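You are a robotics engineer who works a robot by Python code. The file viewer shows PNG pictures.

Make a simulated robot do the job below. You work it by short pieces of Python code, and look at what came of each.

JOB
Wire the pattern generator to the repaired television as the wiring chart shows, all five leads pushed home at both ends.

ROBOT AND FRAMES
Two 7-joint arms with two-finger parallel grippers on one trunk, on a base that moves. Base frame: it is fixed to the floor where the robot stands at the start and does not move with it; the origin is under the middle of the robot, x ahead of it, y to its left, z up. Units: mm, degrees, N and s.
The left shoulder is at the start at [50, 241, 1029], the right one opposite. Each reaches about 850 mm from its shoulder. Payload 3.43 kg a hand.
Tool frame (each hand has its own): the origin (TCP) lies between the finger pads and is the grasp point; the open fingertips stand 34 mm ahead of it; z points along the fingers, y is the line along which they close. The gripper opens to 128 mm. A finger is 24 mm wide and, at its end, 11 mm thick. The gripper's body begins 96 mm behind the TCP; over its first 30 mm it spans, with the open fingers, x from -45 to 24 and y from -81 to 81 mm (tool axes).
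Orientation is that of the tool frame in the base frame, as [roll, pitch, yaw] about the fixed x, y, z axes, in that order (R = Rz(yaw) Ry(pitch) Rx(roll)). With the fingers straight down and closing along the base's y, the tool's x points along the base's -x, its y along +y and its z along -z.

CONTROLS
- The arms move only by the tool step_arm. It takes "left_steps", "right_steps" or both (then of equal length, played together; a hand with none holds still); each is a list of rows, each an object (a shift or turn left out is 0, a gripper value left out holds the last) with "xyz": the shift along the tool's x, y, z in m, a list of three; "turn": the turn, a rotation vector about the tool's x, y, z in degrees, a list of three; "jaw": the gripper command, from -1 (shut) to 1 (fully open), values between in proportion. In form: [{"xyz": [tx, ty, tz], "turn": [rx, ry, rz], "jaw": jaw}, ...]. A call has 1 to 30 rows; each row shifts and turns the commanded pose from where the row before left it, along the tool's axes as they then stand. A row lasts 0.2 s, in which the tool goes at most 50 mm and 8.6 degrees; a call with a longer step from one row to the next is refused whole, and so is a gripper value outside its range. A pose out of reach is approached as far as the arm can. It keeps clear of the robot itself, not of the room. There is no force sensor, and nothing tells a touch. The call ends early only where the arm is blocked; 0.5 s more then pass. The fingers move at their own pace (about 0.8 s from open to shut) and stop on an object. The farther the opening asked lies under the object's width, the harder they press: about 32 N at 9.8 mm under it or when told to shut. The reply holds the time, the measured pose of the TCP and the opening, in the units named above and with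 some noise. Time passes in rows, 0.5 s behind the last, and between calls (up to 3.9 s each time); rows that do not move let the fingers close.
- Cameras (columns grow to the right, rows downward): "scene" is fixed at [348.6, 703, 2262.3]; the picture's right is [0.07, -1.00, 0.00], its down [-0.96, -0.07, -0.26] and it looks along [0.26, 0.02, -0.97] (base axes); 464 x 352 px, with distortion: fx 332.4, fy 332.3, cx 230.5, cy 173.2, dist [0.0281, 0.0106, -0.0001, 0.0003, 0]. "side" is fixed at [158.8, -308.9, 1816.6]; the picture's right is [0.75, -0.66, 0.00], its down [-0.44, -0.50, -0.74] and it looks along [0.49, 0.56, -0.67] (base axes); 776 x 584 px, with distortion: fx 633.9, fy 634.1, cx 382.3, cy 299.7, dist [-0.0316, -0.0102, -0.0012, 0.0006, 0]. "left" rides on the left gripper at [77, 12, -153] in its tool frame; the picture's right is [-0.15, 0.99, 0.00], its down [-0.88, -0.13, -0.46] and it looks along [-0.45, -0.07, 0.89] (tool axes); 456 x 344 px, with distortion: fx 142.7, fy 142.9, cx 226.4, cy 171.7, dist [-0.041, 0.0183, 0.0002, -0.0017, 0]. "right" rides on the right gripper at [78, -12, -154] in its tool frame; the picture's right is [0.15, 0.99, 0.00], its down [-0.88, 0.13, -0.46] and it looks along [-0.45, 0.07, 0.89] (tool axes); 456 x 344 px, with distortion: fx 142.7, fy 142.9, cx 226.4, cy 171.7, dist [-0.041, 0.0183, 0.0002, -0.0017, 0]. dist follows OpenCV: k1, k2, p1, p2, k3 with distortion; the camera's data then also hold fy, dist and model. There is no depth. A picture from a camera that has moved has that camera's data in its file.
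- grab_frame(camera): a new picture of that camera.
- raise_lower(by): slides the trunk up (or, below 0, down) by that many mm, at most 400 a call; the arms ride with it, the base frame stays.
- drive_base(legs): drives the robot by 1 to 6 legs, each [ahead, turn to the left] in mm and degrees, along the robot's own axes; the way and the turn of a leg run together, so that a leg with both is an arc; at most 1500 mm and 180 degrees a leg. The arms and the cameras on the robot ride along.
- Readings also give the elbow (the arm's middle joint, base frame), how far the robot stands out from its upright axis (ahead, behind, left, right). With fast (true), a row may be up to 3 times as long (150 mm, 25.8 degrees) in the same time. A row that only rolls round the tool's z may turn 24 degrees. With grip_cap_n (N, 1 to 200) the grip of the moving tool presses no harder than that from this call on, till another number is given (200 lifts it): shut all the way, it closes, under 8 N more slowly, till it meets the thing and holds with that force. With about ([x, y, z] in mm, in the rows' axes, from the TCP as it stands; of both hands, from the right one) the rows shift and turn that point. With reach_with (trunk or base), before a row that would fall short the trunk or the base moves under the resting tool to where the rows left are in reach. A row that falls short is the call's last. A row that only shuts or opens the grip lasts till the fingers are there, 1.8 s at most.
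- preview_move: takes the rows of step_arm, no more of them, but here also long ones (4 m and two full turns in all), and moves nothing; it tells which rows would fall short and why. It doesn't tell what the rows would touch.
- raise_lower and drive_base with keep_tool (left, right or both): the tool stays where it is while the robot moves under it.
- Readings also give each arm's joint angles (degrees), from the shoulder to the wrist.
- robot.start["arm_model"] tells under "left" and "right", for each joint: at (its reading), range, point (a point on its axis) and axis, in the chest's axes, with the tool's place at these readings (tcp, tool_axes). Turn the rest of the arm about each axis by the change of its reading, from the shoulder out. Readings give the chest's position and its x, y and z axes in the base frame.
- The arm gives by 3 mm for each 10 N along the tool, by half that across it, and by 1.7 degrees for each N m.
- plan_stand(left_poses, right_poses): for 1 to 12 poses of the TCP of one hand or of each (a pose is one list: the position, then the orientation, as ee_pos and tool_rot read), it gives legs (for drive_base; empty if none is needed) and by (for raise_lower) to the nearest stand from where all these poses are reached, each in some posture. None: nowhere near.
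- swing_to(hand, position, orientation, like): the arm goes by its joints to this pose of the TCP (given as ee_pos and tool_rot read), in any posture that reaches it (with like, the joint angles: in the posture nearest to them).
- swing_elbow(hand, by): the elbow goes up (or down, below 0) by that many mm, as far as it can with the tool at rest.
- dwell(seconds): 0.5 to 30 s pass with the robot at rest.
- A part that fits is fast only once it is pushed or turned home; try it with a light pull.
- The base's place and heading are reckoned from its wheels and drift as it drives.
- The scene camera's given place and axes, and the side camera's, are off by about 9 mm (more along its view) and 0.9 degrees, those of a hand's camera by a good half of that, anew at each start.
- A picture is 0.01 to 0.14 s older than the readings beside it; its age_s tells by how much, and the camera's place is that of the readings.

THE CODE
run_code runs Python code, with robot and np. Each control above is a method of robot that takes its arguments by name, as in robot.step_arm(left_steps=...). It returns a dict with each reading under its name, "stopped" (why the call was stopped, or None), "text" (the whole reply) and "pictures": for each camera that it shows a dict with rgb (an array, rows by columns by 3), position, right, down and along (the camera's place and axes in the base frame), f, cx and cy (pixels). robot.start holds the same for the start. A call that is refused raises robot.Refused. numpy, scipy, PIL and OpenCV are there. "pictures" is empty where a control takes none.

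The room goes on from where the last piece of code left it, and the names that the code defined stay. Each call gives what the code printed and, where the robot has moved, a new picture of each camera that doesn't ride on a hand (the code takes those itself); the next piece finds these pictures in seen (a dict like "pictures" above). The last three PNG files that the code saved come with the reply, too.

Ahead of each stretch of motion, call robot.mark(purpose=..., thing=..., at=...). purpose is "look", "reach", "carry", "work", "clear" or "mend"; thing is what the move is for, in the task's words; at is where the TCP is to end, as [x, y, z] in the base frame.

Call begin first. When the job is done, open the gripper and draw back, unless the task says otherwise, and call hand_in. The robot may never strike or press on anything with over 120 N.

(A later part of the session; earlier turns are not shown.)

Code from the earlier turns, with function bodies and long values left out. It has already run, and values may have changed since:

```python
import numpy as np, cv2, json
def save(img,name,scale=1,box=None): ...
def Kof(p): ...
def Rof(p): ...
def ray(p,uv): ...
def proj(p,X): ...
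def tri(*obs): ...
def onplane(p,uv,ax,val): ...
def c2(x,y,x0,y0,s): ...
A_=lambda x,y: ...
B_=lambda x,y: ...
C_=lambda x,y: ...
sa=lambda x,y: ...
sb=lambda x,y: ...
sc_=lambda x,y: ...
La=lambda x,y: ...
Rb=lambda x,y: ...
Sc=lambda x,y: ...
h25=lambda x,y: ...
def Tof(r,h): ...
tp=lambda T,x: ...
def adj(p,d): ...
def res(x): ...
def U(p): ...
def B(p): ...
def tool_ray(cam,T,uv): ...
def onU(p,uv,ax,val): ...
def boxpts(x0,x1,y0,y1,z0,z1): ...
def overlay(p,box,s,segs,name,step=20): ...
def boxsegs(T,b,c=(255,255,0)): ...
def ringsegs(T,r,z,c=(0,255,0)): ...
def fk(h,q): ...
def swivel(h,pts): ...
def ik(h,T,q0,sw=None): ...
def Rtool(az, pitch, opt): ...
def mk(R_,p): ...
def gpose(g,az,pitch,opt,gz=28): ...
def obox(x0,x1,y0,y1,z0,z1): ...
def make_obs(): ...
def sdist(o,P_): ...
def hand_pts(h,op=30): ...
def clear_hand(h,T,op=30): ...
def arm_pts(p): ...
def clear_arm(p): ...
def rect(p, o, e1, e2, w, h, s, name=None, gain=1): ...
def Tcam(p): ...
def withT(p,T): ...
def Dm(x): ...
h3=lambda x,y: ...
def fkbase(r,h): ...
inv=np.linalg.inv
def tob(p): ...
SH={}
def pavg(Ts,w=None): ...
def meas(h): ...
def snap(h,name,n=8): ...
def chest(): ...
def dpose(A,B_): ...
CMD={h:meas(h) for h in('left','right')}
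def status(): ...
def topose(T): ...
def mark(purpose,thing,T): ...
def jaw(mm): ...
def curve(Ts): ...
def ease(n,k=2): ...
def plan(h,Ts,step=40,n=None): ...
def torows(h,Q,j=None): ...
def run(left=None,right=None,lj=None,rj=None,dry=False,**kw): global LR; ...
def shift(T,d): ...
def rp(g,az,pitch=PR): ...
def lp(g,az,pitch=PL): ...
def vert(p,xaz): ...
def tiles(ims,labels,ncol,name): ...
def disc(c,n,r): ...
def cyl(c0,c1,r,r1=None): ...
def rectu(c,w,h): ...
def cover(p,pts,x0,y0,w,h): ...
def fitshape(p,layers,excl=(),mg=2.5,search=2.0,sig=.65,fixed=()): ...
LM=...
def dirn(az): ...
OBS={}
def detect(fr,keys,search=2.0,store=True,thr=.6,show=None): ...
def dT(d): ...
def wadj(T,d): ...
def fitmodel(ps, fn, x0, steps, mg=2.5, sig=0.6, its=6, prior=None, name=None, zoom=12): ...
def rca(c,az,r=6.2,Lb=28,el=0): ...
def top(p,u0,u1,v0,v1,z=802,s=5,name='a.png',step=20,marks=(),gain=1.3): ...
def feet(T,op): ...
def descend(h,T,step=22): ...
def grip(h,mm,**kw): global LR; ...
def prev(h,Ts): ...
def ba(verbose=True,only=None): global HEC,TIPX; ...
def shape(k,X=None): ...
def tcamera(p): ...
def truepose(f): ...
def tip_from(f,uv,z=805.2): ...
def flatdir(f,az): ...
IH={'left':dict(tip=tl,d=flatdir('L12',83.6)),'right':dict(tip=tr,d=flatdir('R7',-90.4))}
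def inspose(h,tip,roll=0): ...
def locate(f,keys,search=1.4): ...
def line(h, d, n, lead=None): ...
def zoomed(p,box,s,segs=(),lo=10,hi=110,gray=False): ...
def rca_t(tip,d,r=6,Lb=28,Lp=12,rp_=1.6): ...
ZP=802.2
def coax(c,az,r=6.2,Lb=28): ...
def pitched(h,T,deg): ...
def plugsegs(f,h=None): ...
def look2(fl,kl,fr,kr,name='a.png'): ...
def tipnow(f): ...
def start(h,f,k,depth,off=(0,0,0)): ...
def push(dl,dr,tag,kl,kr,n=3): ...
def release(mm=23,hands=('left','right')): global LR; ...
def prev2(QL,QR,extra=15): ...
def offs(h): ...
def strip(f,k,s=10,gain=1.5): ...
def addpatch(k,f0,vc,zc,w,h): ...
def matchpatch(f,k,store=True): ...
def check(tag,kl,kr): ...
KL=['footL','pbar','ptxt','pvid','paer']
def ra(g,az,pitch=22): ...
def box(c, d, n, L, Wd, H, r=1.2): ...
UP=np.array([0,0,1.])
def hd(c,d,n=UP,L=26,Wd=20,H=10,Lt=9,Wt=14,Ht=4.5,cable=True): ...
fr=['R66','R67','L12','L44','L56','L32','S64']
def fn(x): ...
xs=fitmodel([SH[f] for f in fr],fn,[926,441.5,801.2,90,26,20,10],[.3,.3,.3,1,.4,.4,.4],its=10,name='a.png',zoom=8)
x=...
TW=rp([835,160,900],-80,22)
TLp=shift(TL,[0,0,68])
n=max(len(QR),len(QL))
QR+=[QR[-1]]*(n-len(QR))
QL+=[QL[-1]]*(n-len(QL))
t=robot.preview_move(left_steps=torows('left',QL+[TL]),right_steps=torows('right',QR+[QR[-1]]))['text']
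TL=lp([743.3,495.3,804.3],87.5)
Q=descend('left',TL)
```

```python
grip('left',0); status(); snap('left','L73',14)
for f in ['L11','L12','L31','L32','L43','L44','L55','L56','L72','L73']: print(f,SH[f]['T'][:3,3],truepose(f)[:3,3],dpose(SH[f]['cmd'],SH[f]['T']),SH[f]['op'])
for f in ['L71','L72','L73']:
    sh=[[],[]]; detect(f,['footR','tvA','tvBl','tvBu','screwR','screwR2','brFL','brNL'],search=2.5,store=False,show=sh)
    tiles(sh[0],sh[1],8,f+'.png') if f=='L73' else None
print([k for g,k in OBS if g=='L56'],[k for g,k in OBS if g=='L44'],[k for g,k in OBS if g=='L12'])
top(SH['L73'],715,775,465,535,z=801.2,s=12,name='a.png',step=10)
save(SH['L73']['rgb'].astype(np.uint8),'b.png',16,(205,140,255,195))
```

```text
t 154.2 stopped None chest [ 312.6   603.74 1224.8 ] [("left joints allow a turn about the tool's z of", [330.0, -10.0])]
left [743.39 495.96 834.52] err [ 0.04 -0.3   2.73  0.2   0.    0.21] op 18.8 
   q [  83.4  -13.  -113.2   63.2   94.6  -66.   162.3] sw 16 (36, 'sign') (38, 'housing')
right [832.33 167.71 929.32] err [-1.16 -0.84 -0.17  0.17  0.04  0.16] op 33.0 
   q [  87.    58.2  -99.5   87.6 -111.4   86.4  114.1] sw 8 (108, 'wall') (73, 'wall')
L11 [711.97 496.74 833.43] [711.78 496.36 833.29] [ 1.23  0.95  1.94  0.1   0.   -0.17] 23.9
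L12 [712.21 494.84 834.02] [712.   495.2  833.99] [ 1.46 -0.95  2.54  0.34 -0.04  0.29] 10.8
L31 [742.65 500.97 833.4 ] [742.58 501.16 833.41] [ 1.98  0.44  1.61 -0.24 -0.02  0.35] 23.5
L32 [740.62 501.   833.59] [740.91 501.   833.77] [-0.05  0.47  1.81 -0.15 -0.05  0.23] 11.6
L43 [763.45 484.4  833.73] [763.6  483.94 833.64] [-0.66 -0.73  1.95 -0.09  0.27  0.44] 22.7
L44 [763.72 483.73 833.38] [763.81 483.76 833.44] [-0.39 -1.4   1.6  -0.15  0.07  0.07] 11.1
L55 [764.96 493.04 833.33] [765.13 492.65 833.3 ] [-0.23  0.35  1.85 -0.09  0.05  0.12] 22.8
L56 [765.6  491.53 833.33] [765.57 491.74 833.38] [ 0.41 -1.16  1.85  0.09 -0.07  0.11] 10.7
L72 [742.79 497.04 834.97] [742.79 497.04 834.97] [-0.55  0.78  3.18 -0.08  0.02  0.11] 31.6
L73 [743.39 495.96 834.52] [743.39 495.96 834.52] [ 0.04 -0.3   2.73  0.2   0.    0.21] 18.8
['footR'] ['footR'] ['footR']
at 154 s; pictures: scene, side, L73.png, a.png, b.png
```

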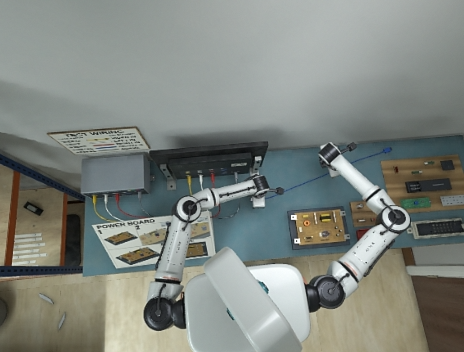

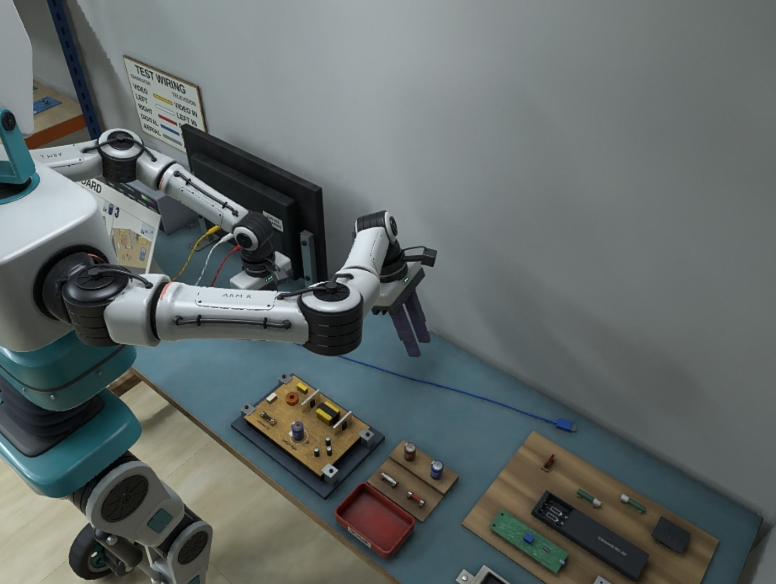

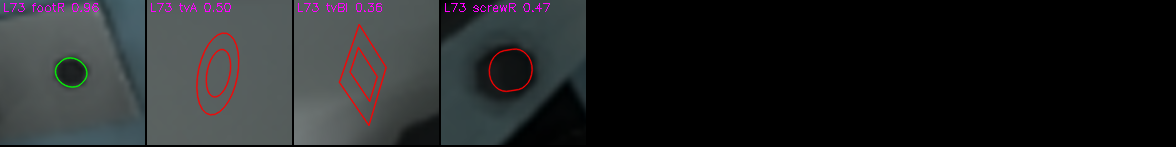

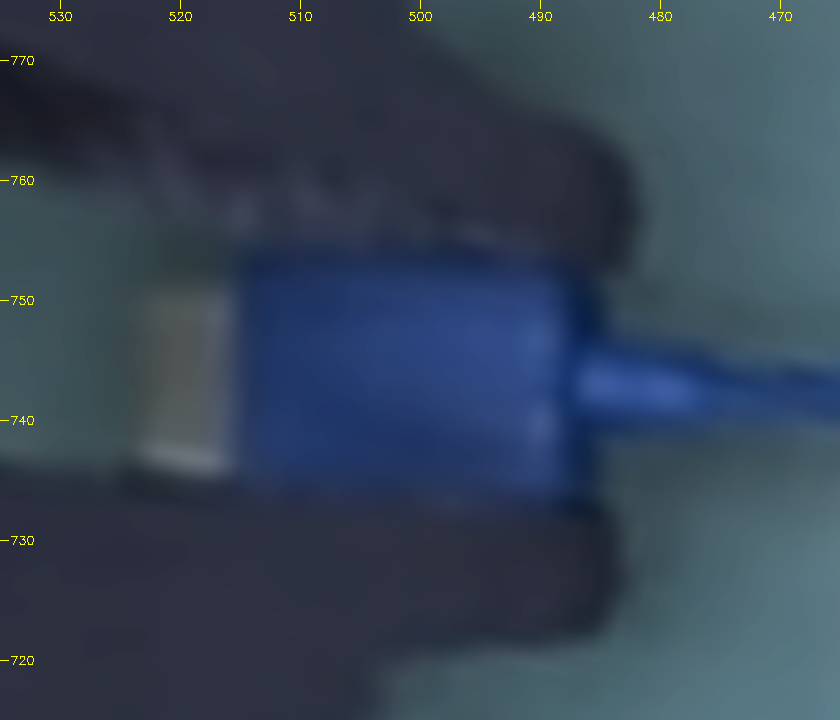

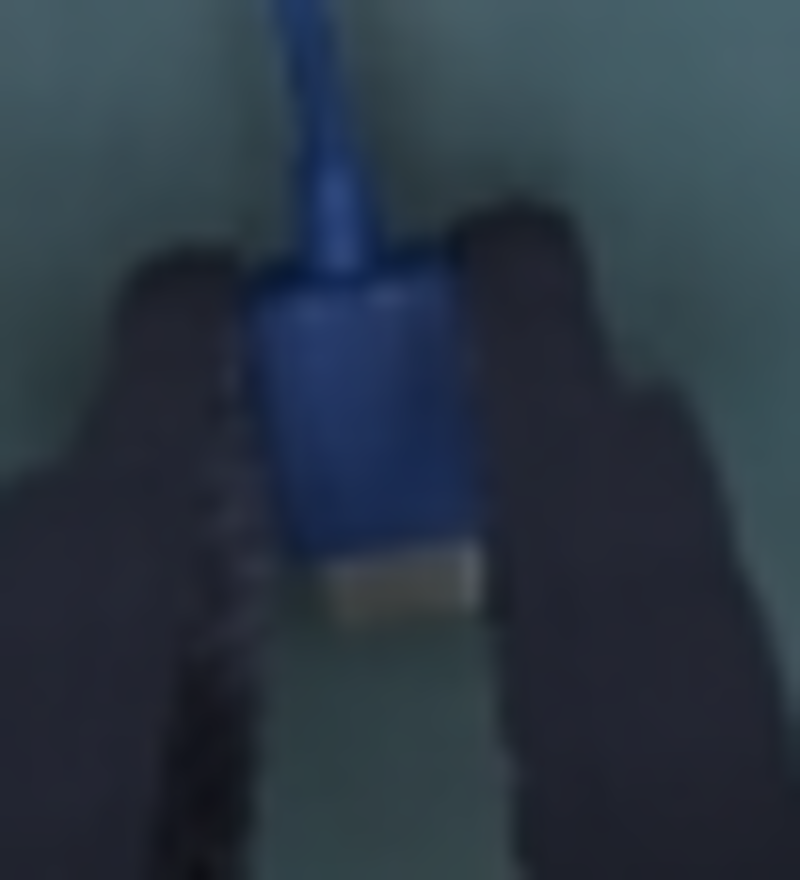

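```python
import io,contextlib
for f in ['L72','L73']: detect(f,['footR'],search=2.0,thr=.75)
with contextlib.redirect_stdout(io.StringIO()): ba(False)
print(truepose('L73')[:3,3],truepose('L72')[:3,3], ZP)
T=truepose('L73'); zc=801.0+(T[2,3]-833.6)
im=top(SH['L73'],725,765,478,532,z=zc+2.25,s=16,name='a.png',step=5,gain=2)
im=top(SH['L73'],725,765,478,532,z=zc+4.75,s=16,name='b.png',step=5,gain=2)
print(zc, tp(inv(T),np.array([743.9,522.3,zc])), flatdir('L73',87.7))
```

```text
[743.13 495.77 834.32] [742.74 496.68 834.81] 802.2
801.7150559019283 [-27.56   0.29  31.75] [-1.    0.   -0.03]
at 154 s; pictures: a.png, b.png
```

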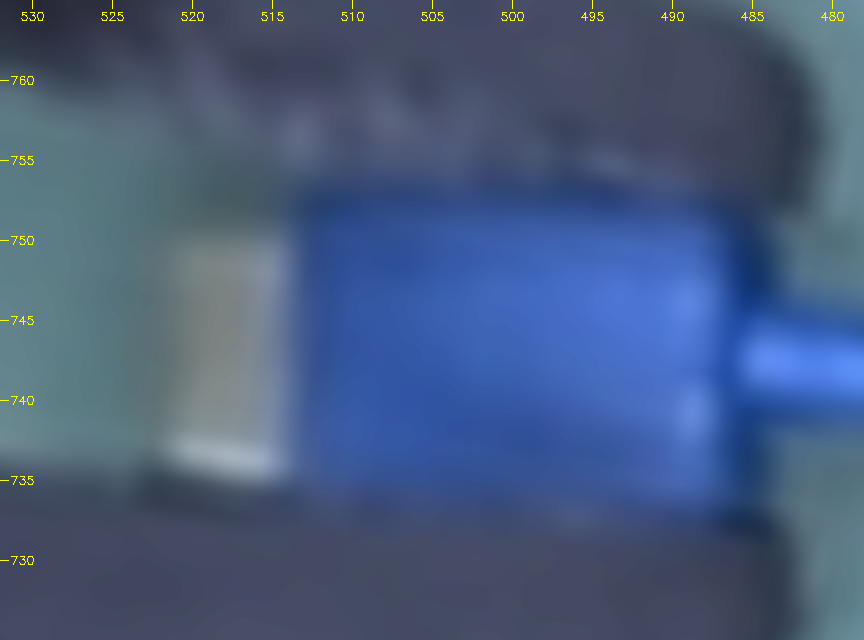

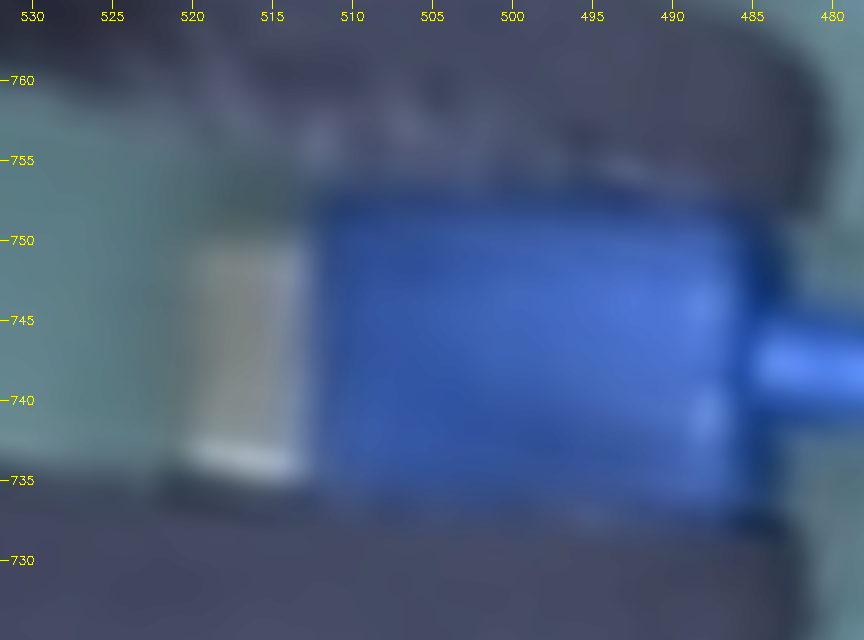

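```python
IH['left']={'tip':np.array([-27.1,.35,32.1]),'d':flatdir('L73',87.7),'Lp':9}
print(IH['left']['d'])
TE=lp([766,770,986],4)
QL=plan('left',[shift(CMD['left'],[0,6,70]),lp([752,600,960],40),TE],step=28)
print(len(QL),[clear_hand('left',T,20)[0] for T in QL])
t=robot.preview_move(left_steps=torows('left',QL))['text']; print(t[:300])
if t.startswith('every'):
    mark('carry','blue lead, generator plug',TE); run(left=QL); status()
    snap('left','L74',10); snap('right','R74',10); snap('side','S74',10)
    top(SH['R74'],740,960,100,400,z=803,s=4,name='a.png',step=20)
    ims=[zoomed(SH[f],(205,140,255,195),12,[],10,140) for f in('L73','L74')]; tiles(ims,['L73','L74'],2,'b.png')
```

```text
[-1.    0.   -0.03]
22 [37, 37, 37, 36, 34, 33, 32, 30, 30, 30, 30, 31, 34, 37, 41, 44, 46, 48, 49, 51, 52, 52]
every row is in reach
t 159.0 stopped None chest [ 312.41  603.87 1221.3 ] [("left joints allow a turn about the tool's z of", [230.0, -110.0])]
left [ 763.86  770.36 1011.34] err [-3.1   0.29 -2.14 -0.16 -0.14  0.32] op 18.8 
   q [ 102.5   36.3 -101.5   99.6  101.   -85.2   64.1] sw 10 (130, 'screen') (52, 'housing')
right [832.6  167.27 929.19] err [-0.89 -1.28 -0.31  0.23  0.06  0.14] op 33.0 
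   q [  87.3   58.3  -99.4   87.8 -111.2   86.8  114. ] sw 8 (108, 'wall') (73, 'wall')
at 159 s; pictures: scene, side, a.png, b.png
```

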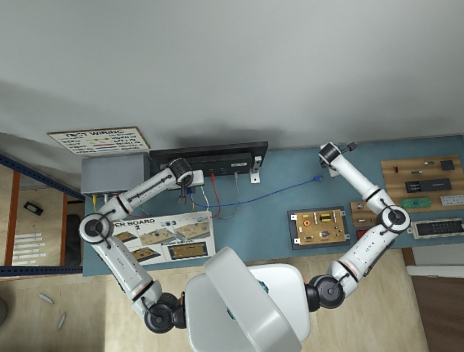

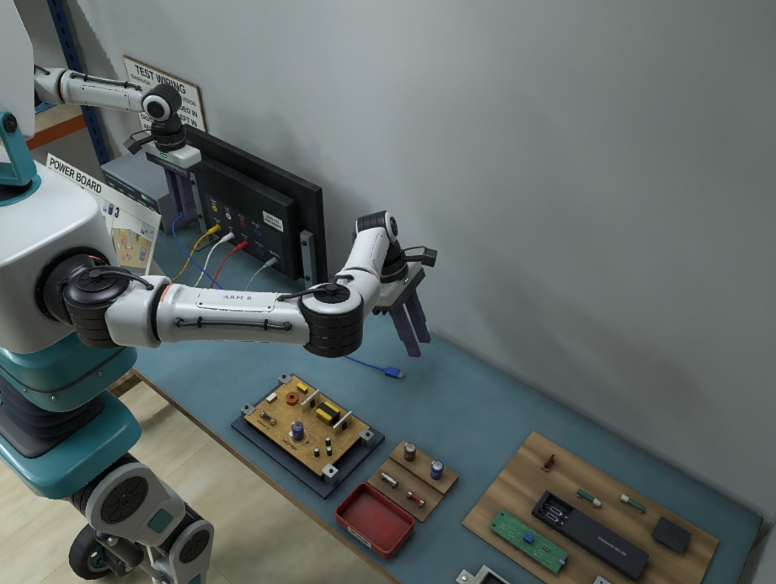

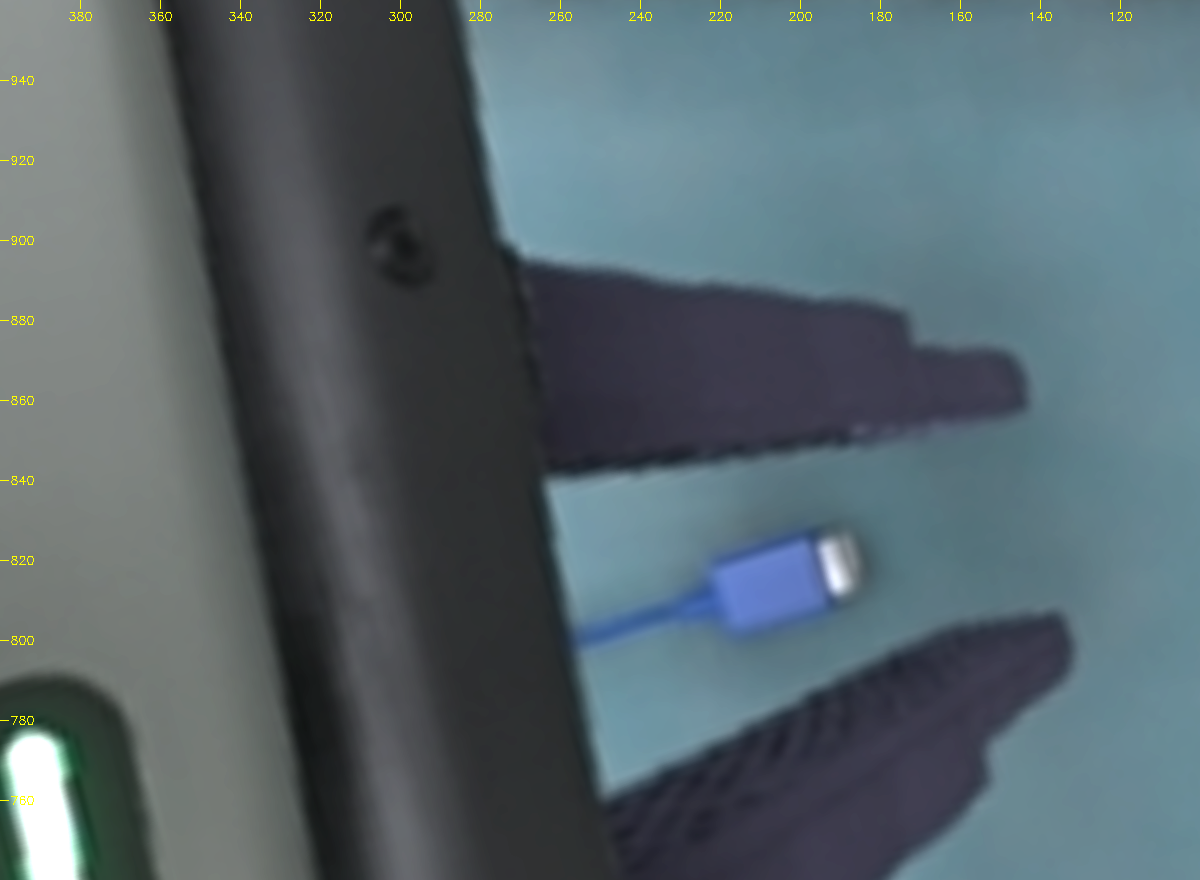

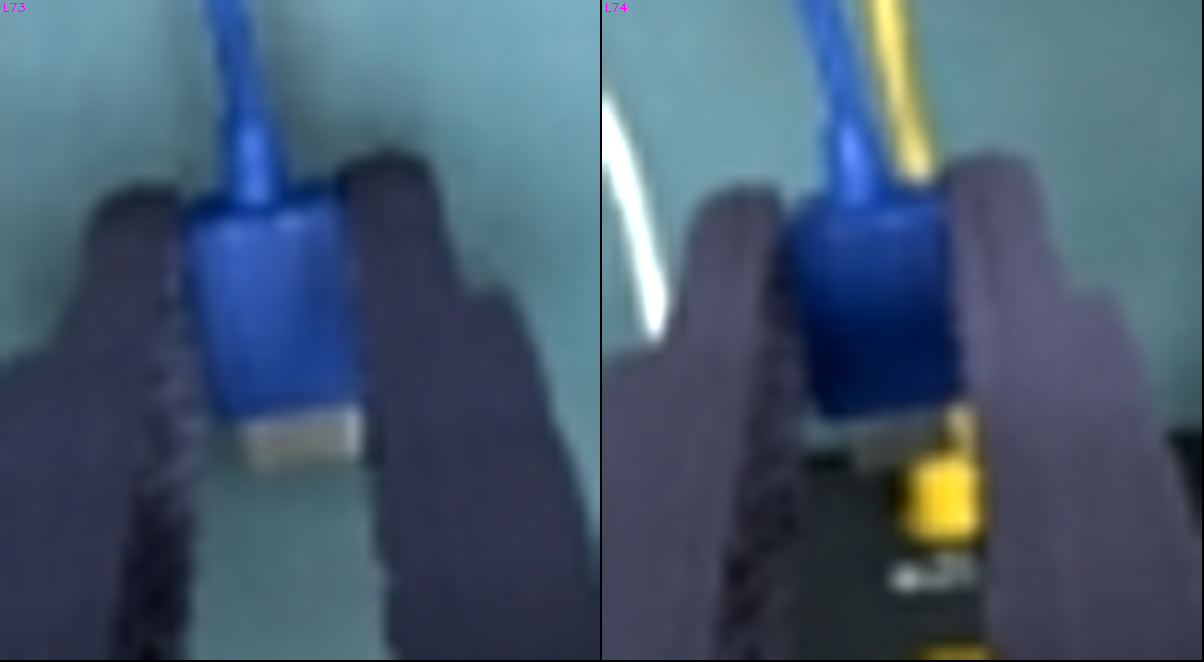

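```python
x=fitmodel(SH['R74'],lambda x:(hd([x[0],x[1],803],dirn(x[2]),UP,26.5,20,9.5),[]),[813.5,206.5,-72.5],[.3,.3,1],its=8,mg=1.5,name='b.png'); print(x)
G=np.array([x[0],x[1],804.3])-dirn(x[2])*(19.5-13.25)
TR=rp(G,x[2]); Q=plan('right',[shift(TR,[2,-2,38])],n=4)[:-1]
f_,Ln=curve([CMD['right'],shift(TR,[1,-2,36]),TR]); n=8; t=np.arange(1,n+1)/n; Q=[f_(a) for a in 1-(1-t)**2*(1+1.4*t)]
print(np.round([T[:3,3] for T in Q]),[clear_hand('right',T,33)[0] for T in Q])
t=robot.preview_move(right_steps=torows('right',Q))['text']; print(t[:300])
if t.startswith('every') and abs(x[0]-813.5)<2 and abs(x[1]-206.5)<2.5:
    mark('reach','blue lead, television plug',TR); run(right=Q); status(); snap('right','R75',10)
    top(SH['R75'],775,850,165,255,z=803,s=9,name='a.png',step=10)
```

```text
[813.36 208.37 -74.24]
[[828. 180. 923.]
 [822. 195. 912.]
 [816. 209. 898.]
 [812. 218. 882.]
 [810. 221. 866.]
 [810. 222. 850.]
 [809. 223. 838.]
 [809. 223. 834.]] [77, 84, 91, 96, 98, 86, 78, 75]
every row is in reach
t 161.0 stopped None chest [ 311.92  603.95 1221.4 ] [("right joints allow a turn about the tool's z of", [50.0, -300.0])]
left [ 763.47  770.21 1011.62] err [-3.49  0.14 -1.87 -0.15 -0.21  0.36] op 18.8 
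   q [ 102.5   36.1 -101.5   99.5  101.   -85.2   64.2] sw 10 (130, 'screen') (53, 'housing')
right [809.21 221.78 835.53] err [-0.1  -0.95  1.73  0.24 -0.06 -0.05] op 33.1 
   q [  76.7   53.9 -102.2   92.3 -119.1   78.7  123.1] sw 11 (134, 'screen') (76, 'board')
at 161 s; pictures: scene, side, b.png, a.png
```

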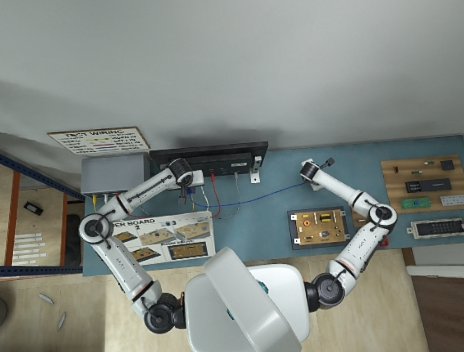

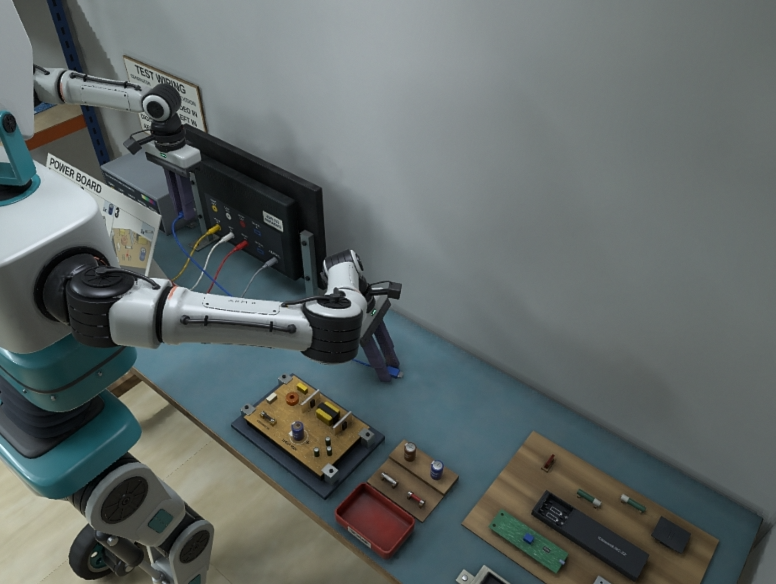

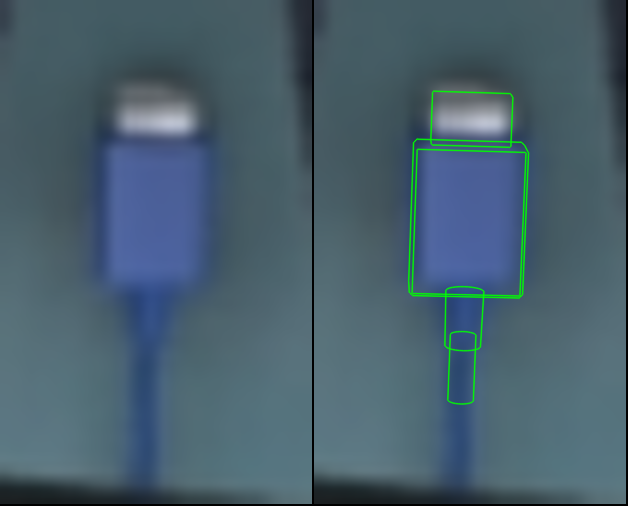

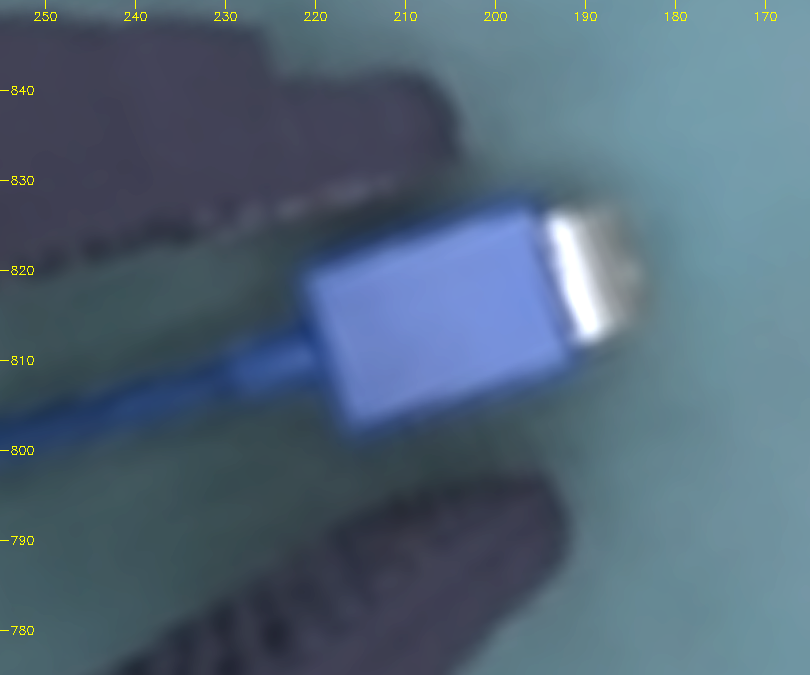

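```python
grip('right',0); status(); snap('right','R76',14)
for f in ['R6','R7','R28','R29','R40','R41','R52','R53','R75','R76']:
    if f in SH: print(f,SH[f]['T'][:3,3],truepose(f)[:3,3],dpose(SH[f]['cmd'],SH[f]['T']) if 'cmd' in SH[f] else '',SH[f].get('op'),[k for g,k in OBS if g==f])
T=truepose('R76'); az=-74.24; d=dirn(az); s=np.cross(UP,d)
o=np.array([T[0,3],T[1,3],0])
ims=[]
for z in (801+2.25,801+4.75):
    im=rect(SH['R76'],o+[0,0,z]+50*d+15*s,-s,-d,30,55,14,gain=1.2)
    for a in range(0,55,5): cv2.line(im,(0,int(a*14)),(14,int(a*14)),(255,255,0),1); cv2.putText(im,str(50-a),(16,int(a*14)+4),0,.45,(255,255,0),1)
    for b in (-10,-7,0,7,10): cv2.line(im,(int((15+b)*14),0),(int((15+b)*14),100),(0,255,0),1)
    ims.append(im)
tiles(ims,['tongue top','body top'],2,'a.png')
```

```text
t 161.8 stopped None chest [ 312.02  603.93 1221.3 ] [("right joints allow a turn about the tool's z of", [50.0, -300.0])]
left [ 763.5   770.2  1011.46] err [-3.46  0.13 -2.02 -0.15 -0.2   0.36] op 18.8 
   q [ 102.5   36.1 -101.5   99.5  101.   -85.2   64.2] sw 10 (130, 'screen') (53, 'housing')
right [808.56 221.68 835.97] err [-0.74 -1.06  2.18  0.04 -0.09 -0.1 ] op 18.9 
   q [  76.7   53.8 -102.2   92.5 -119.2   78.8  123.3] sw 11 (133, 'screen') (75, 'board')
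R6 [734.65 218.12 835.53] [734.66 217.81 836.06] [ 0.79  1.14  2.53 -0.07 -0.04  0.09] 22.0 ['redR', 'whiteR', 'brFR', 'brNR']
R7 [733.79 218.58 835.69] [734.29 218.61 835.69] [-0.07  1.6   2.7  -0.17  0.02  0.11] 10.8 ['redR', 'brFR', 'brNR']
R28 [755.09  23.58 835.88] [755.09  23.58 835.88] [ 0.02 -0.91  2.39 -0.06 -0.06 -0.06] 22.8 []
R29 [754.61  23.84 836.11] [754.61  23.84 836.11] [-0.45 -0.65  2.62 -0.09 -0.09  0.02] 11.6 []
R40 [792.5   28.22 835.73] [792.5   28.22 835.73] [ 1.45 -0.46  2.23  0.16  0.14 -0.01] 22.5 []
R41 [792.16  28.9  835.13] [792.16  28.9  835.13] [ 1.12  0.22  1.64  0.    0.03 -0.06] 10.9 []
R52 [817.18 142.33 836.75] [817.18 142.33 836.75] [ 0.28 -0.15  3.25 -0.05 -0.09 -0.14] 22.9 []
R53 [817.45 143.73 836.33] [817.45 143.73 836.33] [ 0.55  1.25  2.83 -0.08 -0.03 -0.14] 10.7 []
R75 [809.21 221.78 835.53] [809.21 221.78 835.53] [-0.1  -0.95  1.73  0.24 -0.06 -0.05] 33.1 []
R76 [808.56 221.68 835.97] [808.56 221.68 835.97] [-0.74 -1.06  2.18  0.04 -0.09 -0.1 ] 18.9 []
at 162 s; pictures: scene, side, a.png
```

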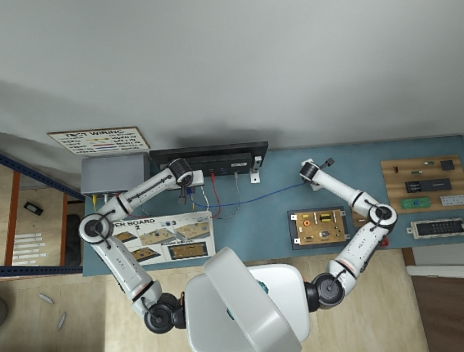

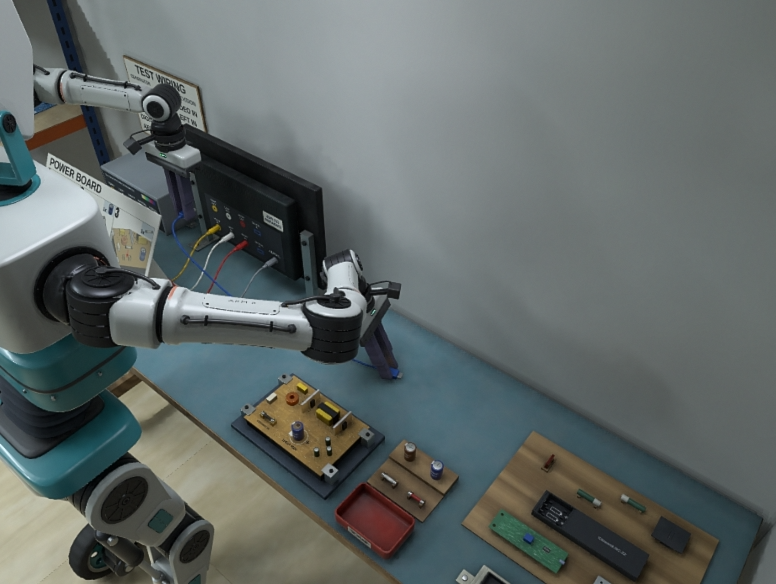

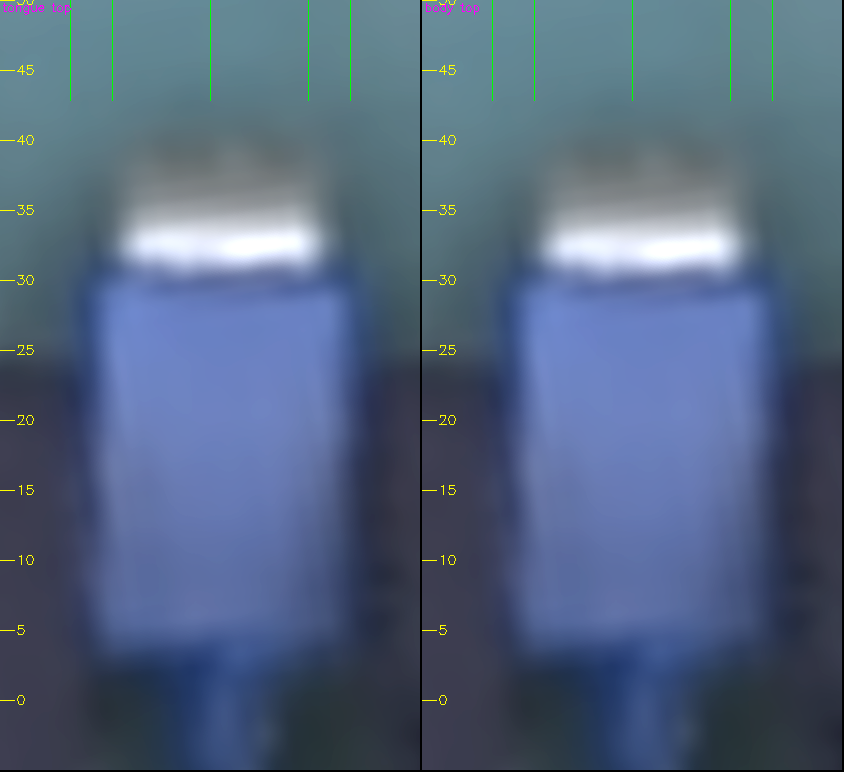

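```python
T=truepose('R76'); tip=tp(inv(T),np.array([T[0,3],T[1,3],800.95+.5*(T[2,3]-835.8)])+39.8*dirn(-74.3)); print(tip); tip[1]=.48
IH['right']={'tip':tip,'d':flatdir('R76',-74.3),'Lp':9}; print(IH)
OL=offs('left'); OR=offs('right'); print(OL,OR)
TLp=inspose('left',LM['genB']+OL+[-5.5,0,0]); TRp=inspose('right',LM['tvBl']+OR+[-5.5,0,0])
QR=plan('right',[shift(CMD['right'],[-3,14,70]),rp([782,350,945],-42),rp([782,490,960],-6),shift(TRp,[-8,-55,50]),shift(TRp,[-3,-7,22]),TRp],step=32)
QL=[CMD['left']]*4+plan('left',[lp([767,940,966],0),shift(TLp,[-3,-10,48]),TLp],n=len(QR)-4)
print(len(QR),len(QL),[clear_hand('right',T,20)[0] for T in QR],[clear_hand('left',T,20)[0] for T in QL])
bk=lambda h,T:tp(T,IH[h]['tip']-46*IH[h]['d'])
print([round(np.linalg.norm(bk('left',a)-bk('right',b))) for a,b in zip(QL,QR)])
print([np.round(tp(T,IH['right']['tip'])).tolist() for T in QR[8:]])
ok=prev2(QL,QR,22)
```

```text
[23.82  0.03 47.3 ]
{'left': {'tip': array([-27.1 ,   0.35,  32.1 ]), 'd': array([-1.  ,  0.  , -0.03]), 'Lp': 9}, 'right': {'tip': array([23.82,  0.48, 47.3 ]), 'd': array([0.93, 0.  , 0.37]), 'Lp': 9}}
left seated offsets [[12.61, -0.0, -0.9], [7.83, -0.31, -1.03], [12.48, -0.49, -1.7], [12.27, -0.15, -1.92]]
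right seated offsets [[13.62, 0.15, -1.43], [9.94, 0.26, -1.09], [13.18, 0.47, -1.02], [12.83, 0.36, -1.64]]
[ 0.   -0.24 -1.39] [ 0.    0.31 -1.3 ]
22 22 [83, 100, 101, 106, 110, 100, 96, 90, 80, 75, 79, 71, 68, 61, 54, 48, 42, 32, 28, 25, 23, 21] [52, 52, 52, 52, 52, 52, 51, 50, 48, 48, 54, 60, 58, 53, 46, 37, 28, 25, 24, 20, 20, 20]
[569, 559, 545, 530, 518, 510, 507, 503, 502, 503, 504, 505, 505, 505, 504, 501, 490, 474, 452, 430, 423, 421]
[[805.0, 325.0, 939.0], [806.0, 348.0, 943.0], [808.0, 370.0, 946.0], [810.0, 393.0, 949.0], [811.0, 415.0, 952.0], [812.0, 440.0, 953.0], [813.0, 465.0, 954.0], [813.0, 493.0, 954.0], [821.0, 525.0, 951.0], [831.0, 558.0, 945.0], [836.0, 589.0, 935.0], [839.0, 617.0, 918.0], [841.0, 627.0, 902.0], [843.0, 629.0, 891.0]]
every row is in reach
at 162 s; pictures: scene, side
```

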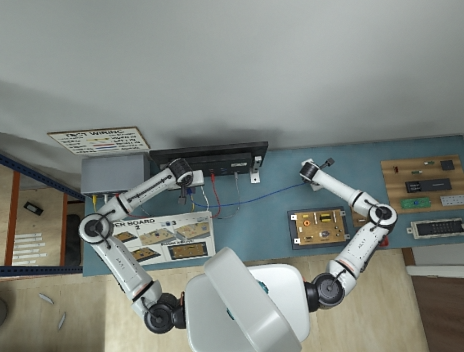

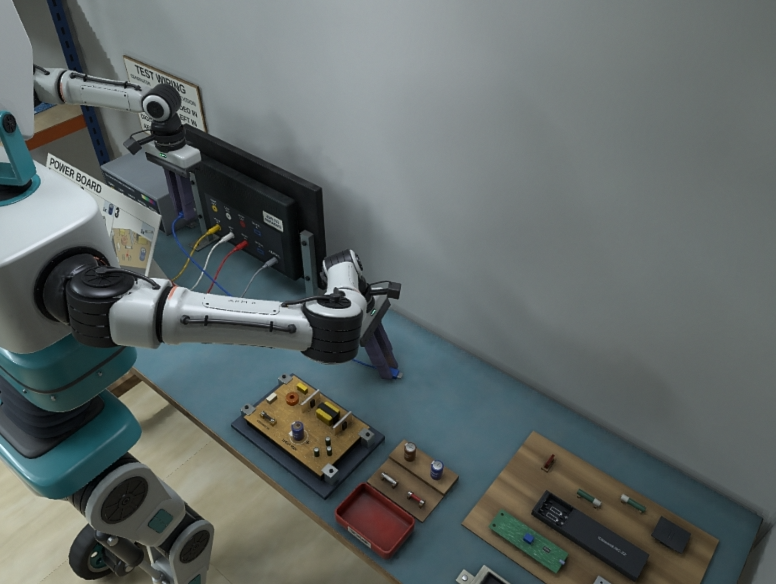

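```python
mark('carry','blue lead, both plugs',TRp); run(left=QL,right=QR); status()
def plugsegs(f,h=None):
    h=h or SH[f]['h']; T=truepose(f); I=IH[h]; t=tp(T,I['tip']); d=T[:3,:3]@I['d']; s=T[:3,1]*(1 if h=='left' else -1); n=np.cross(d,s)
    return [(box(t-4.5*d,d,n,9,14,4.5,.2),(255,0,0)),(box(t-22.4*d,d,n,26.8,20,9.5,.8),(255,0,0))]
sh=[[],[]]
snap('left','L77',4); snap('right','R77',4)
detect('L77',['footL','genB','genA','genR'],search=1.5,store=False,show=sh); detect('R77',['tvYu','tvWu','tvRu','tvBu','tvBl','footL','footR'],search=1.5,store=False,show=sh)
tiles(sh[0],sh[1],6,'b.png')
r=check('77',KL,['tvYu','tvWu','tvRu','footL','footR']); print(r['left']-LM['genB']-OL,r['right']-LM['tvBl']-OR)
ims=[zoomed(SH['L77'],(210,143,250,197),11,s_,10,140) for s_ in([],plugsegs('L77')+[(l,(0,255,0)) for l in shape('genB')[0]])]
ims+=[zoomed(SH['R77'],(207,125,245,179),11,s_,10,200) for s_ in([],plugsegs('R77')+[(l,(0,255,0)) for l in shape('tvBl')[0]])]
tiles(ims,['']*4,4,'a.png')
```

```text
t 166.6 stopped None chest [ 311.79  602.55 1230.2 ] [("left joints allow a turn about the tool's z of", [190.0, -150.0]), ("right joints allow a turn about the tool's z of", [110.0, -270.0])]
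left [ 774.36 1043.08  882.43] err [-1.58 -2.19 -1.19  0.32 -0.21  0.26] op 18.8 
   q [  87.8   62.3 -107.4   83.2   91.6  -72.3   19.1] sw 14 (50, 'sign') (20, 'sign')
right [801.5  627.43 923.95] err [-1.28 -1.95 -1.62  0.43 -0.18 -0.08] op 18.9 
   q [  83.8   11.4  -98.6   95.4 -119.6   80.    90.7] sw 2 (76, 'sign') (23, 'housing')
L77 ['footL', 'ptxt', 'pvid'] tip [ 800.47 1043.84  849.74] err [-1.66 -2.08 -1.04  0.34 -0.2   0.23] op 18.8
R77 ['tvYu', 'tvWu', 'tvRu', 'footL', 'footR'] tip [841.31 627.67 889.54] err [-1.39 -1.45 -1.23  0.42 -0.19 -0.06] op 18.9
[-7.05 -1.77 -0.95] [-6.78 -1.21 -1.11]
at 167 s; pictures: scene, side, b.png, a.png
```

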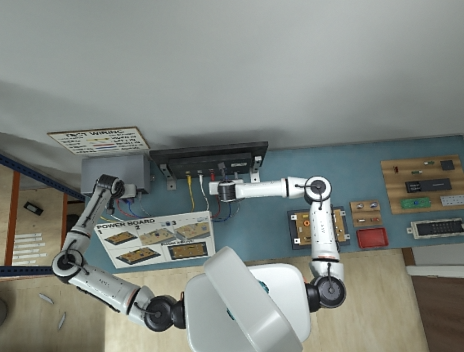

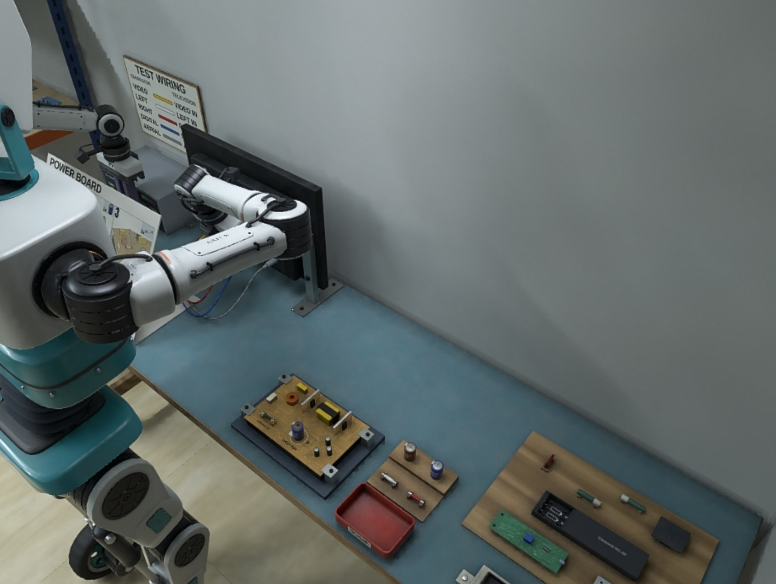

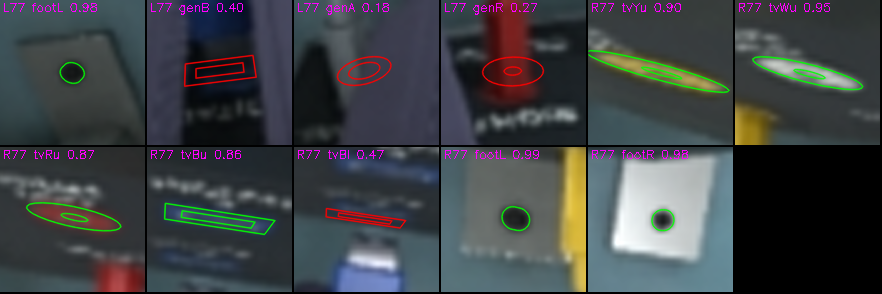

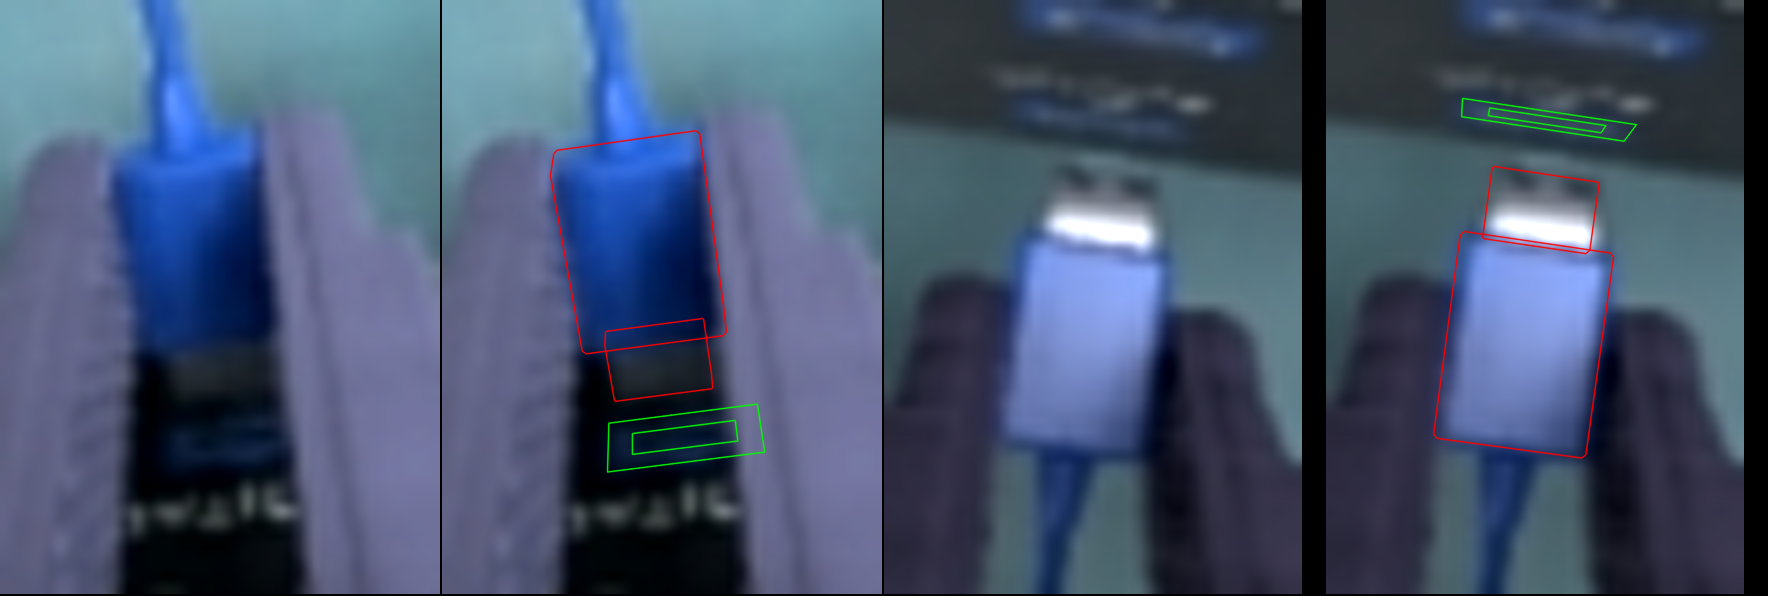

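```python
dl=-(r['left']-LM['genB']-OL); dr=-(r['right']-LM['tvBl']-OR)
QL=[shift(CMD['left'],[u,a*dl[1]*.85,a*dl[2]*.85]) for u,a in((1,.5),(2.4,.9),(3.6,1))]; QR=[shift(CMD['right'],[u,a*dr[1]*.85,a*dr[2]*.85]) for u,a in((1,.5),(2.4,.9),(3.6,1))]
mark('carry','blue lead, both plugs',QR[-1]); run(left=QL,right=QR)
KRb=['tvYu','tvWu','tvRu','tvBu','footL','footR']
r=check('78',KL,KRb); print(r['left']-LM['genB']-OL,r['right']-LM['tvBl']-OR)
def lookB(t,name='a.png'):
    ims=[]
    if 'L'+t in SH: ims+=[zoomed(SH['L'+t],(210,143,250,197),11,s_,5,90) for s_ in([],plugsegs('L'+t)+[(l,(0,255,0)) for l in shape('genB')[0]])]
    if 'R'+t in SH: ims+=[zoomed(SH['R'+t],(207,125,245,179),11,s_,10,200) for s_ in([],plugsegs('R'+t)+[(l,(0,255,0)) for l in shape('tvBl')[0]])]
    tiles(ims,['']*len(ims),4,name)
lookB('78')
for h,f in(('left','L78'),('right','R78')):
    T=truepose(f); print(h,T[:3,:3]@IH[h]['d']*57.3,T[:3,1]*57.3)
```

```text
L78 ['footL', 'ptxt', 'pvid'] tip [ 803.92 1047.11  851.13] err [-1.85 -0.25 -0.47  0.26 -0.25  0.2 ] op 18.8
R78 ['tvYu', 'tvWu', 'tvRu', 'tvBu', 'footL', 'footR'] tip [845.45 628.28 891.84] err [-0.89 -1.9   0.08  0.43 -0.26 -0.01] op 18.9
[-3.6   1.51  0.43] [-2.63 -0.61  1.17]
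left [57.3   0.2   0.25] [-0.2  57.3   0.26]
right [57.3  -0.01  0.26] [ -0.01 -57.3   -0.43]
at 168 s; pictures: scene, side, a.png
```

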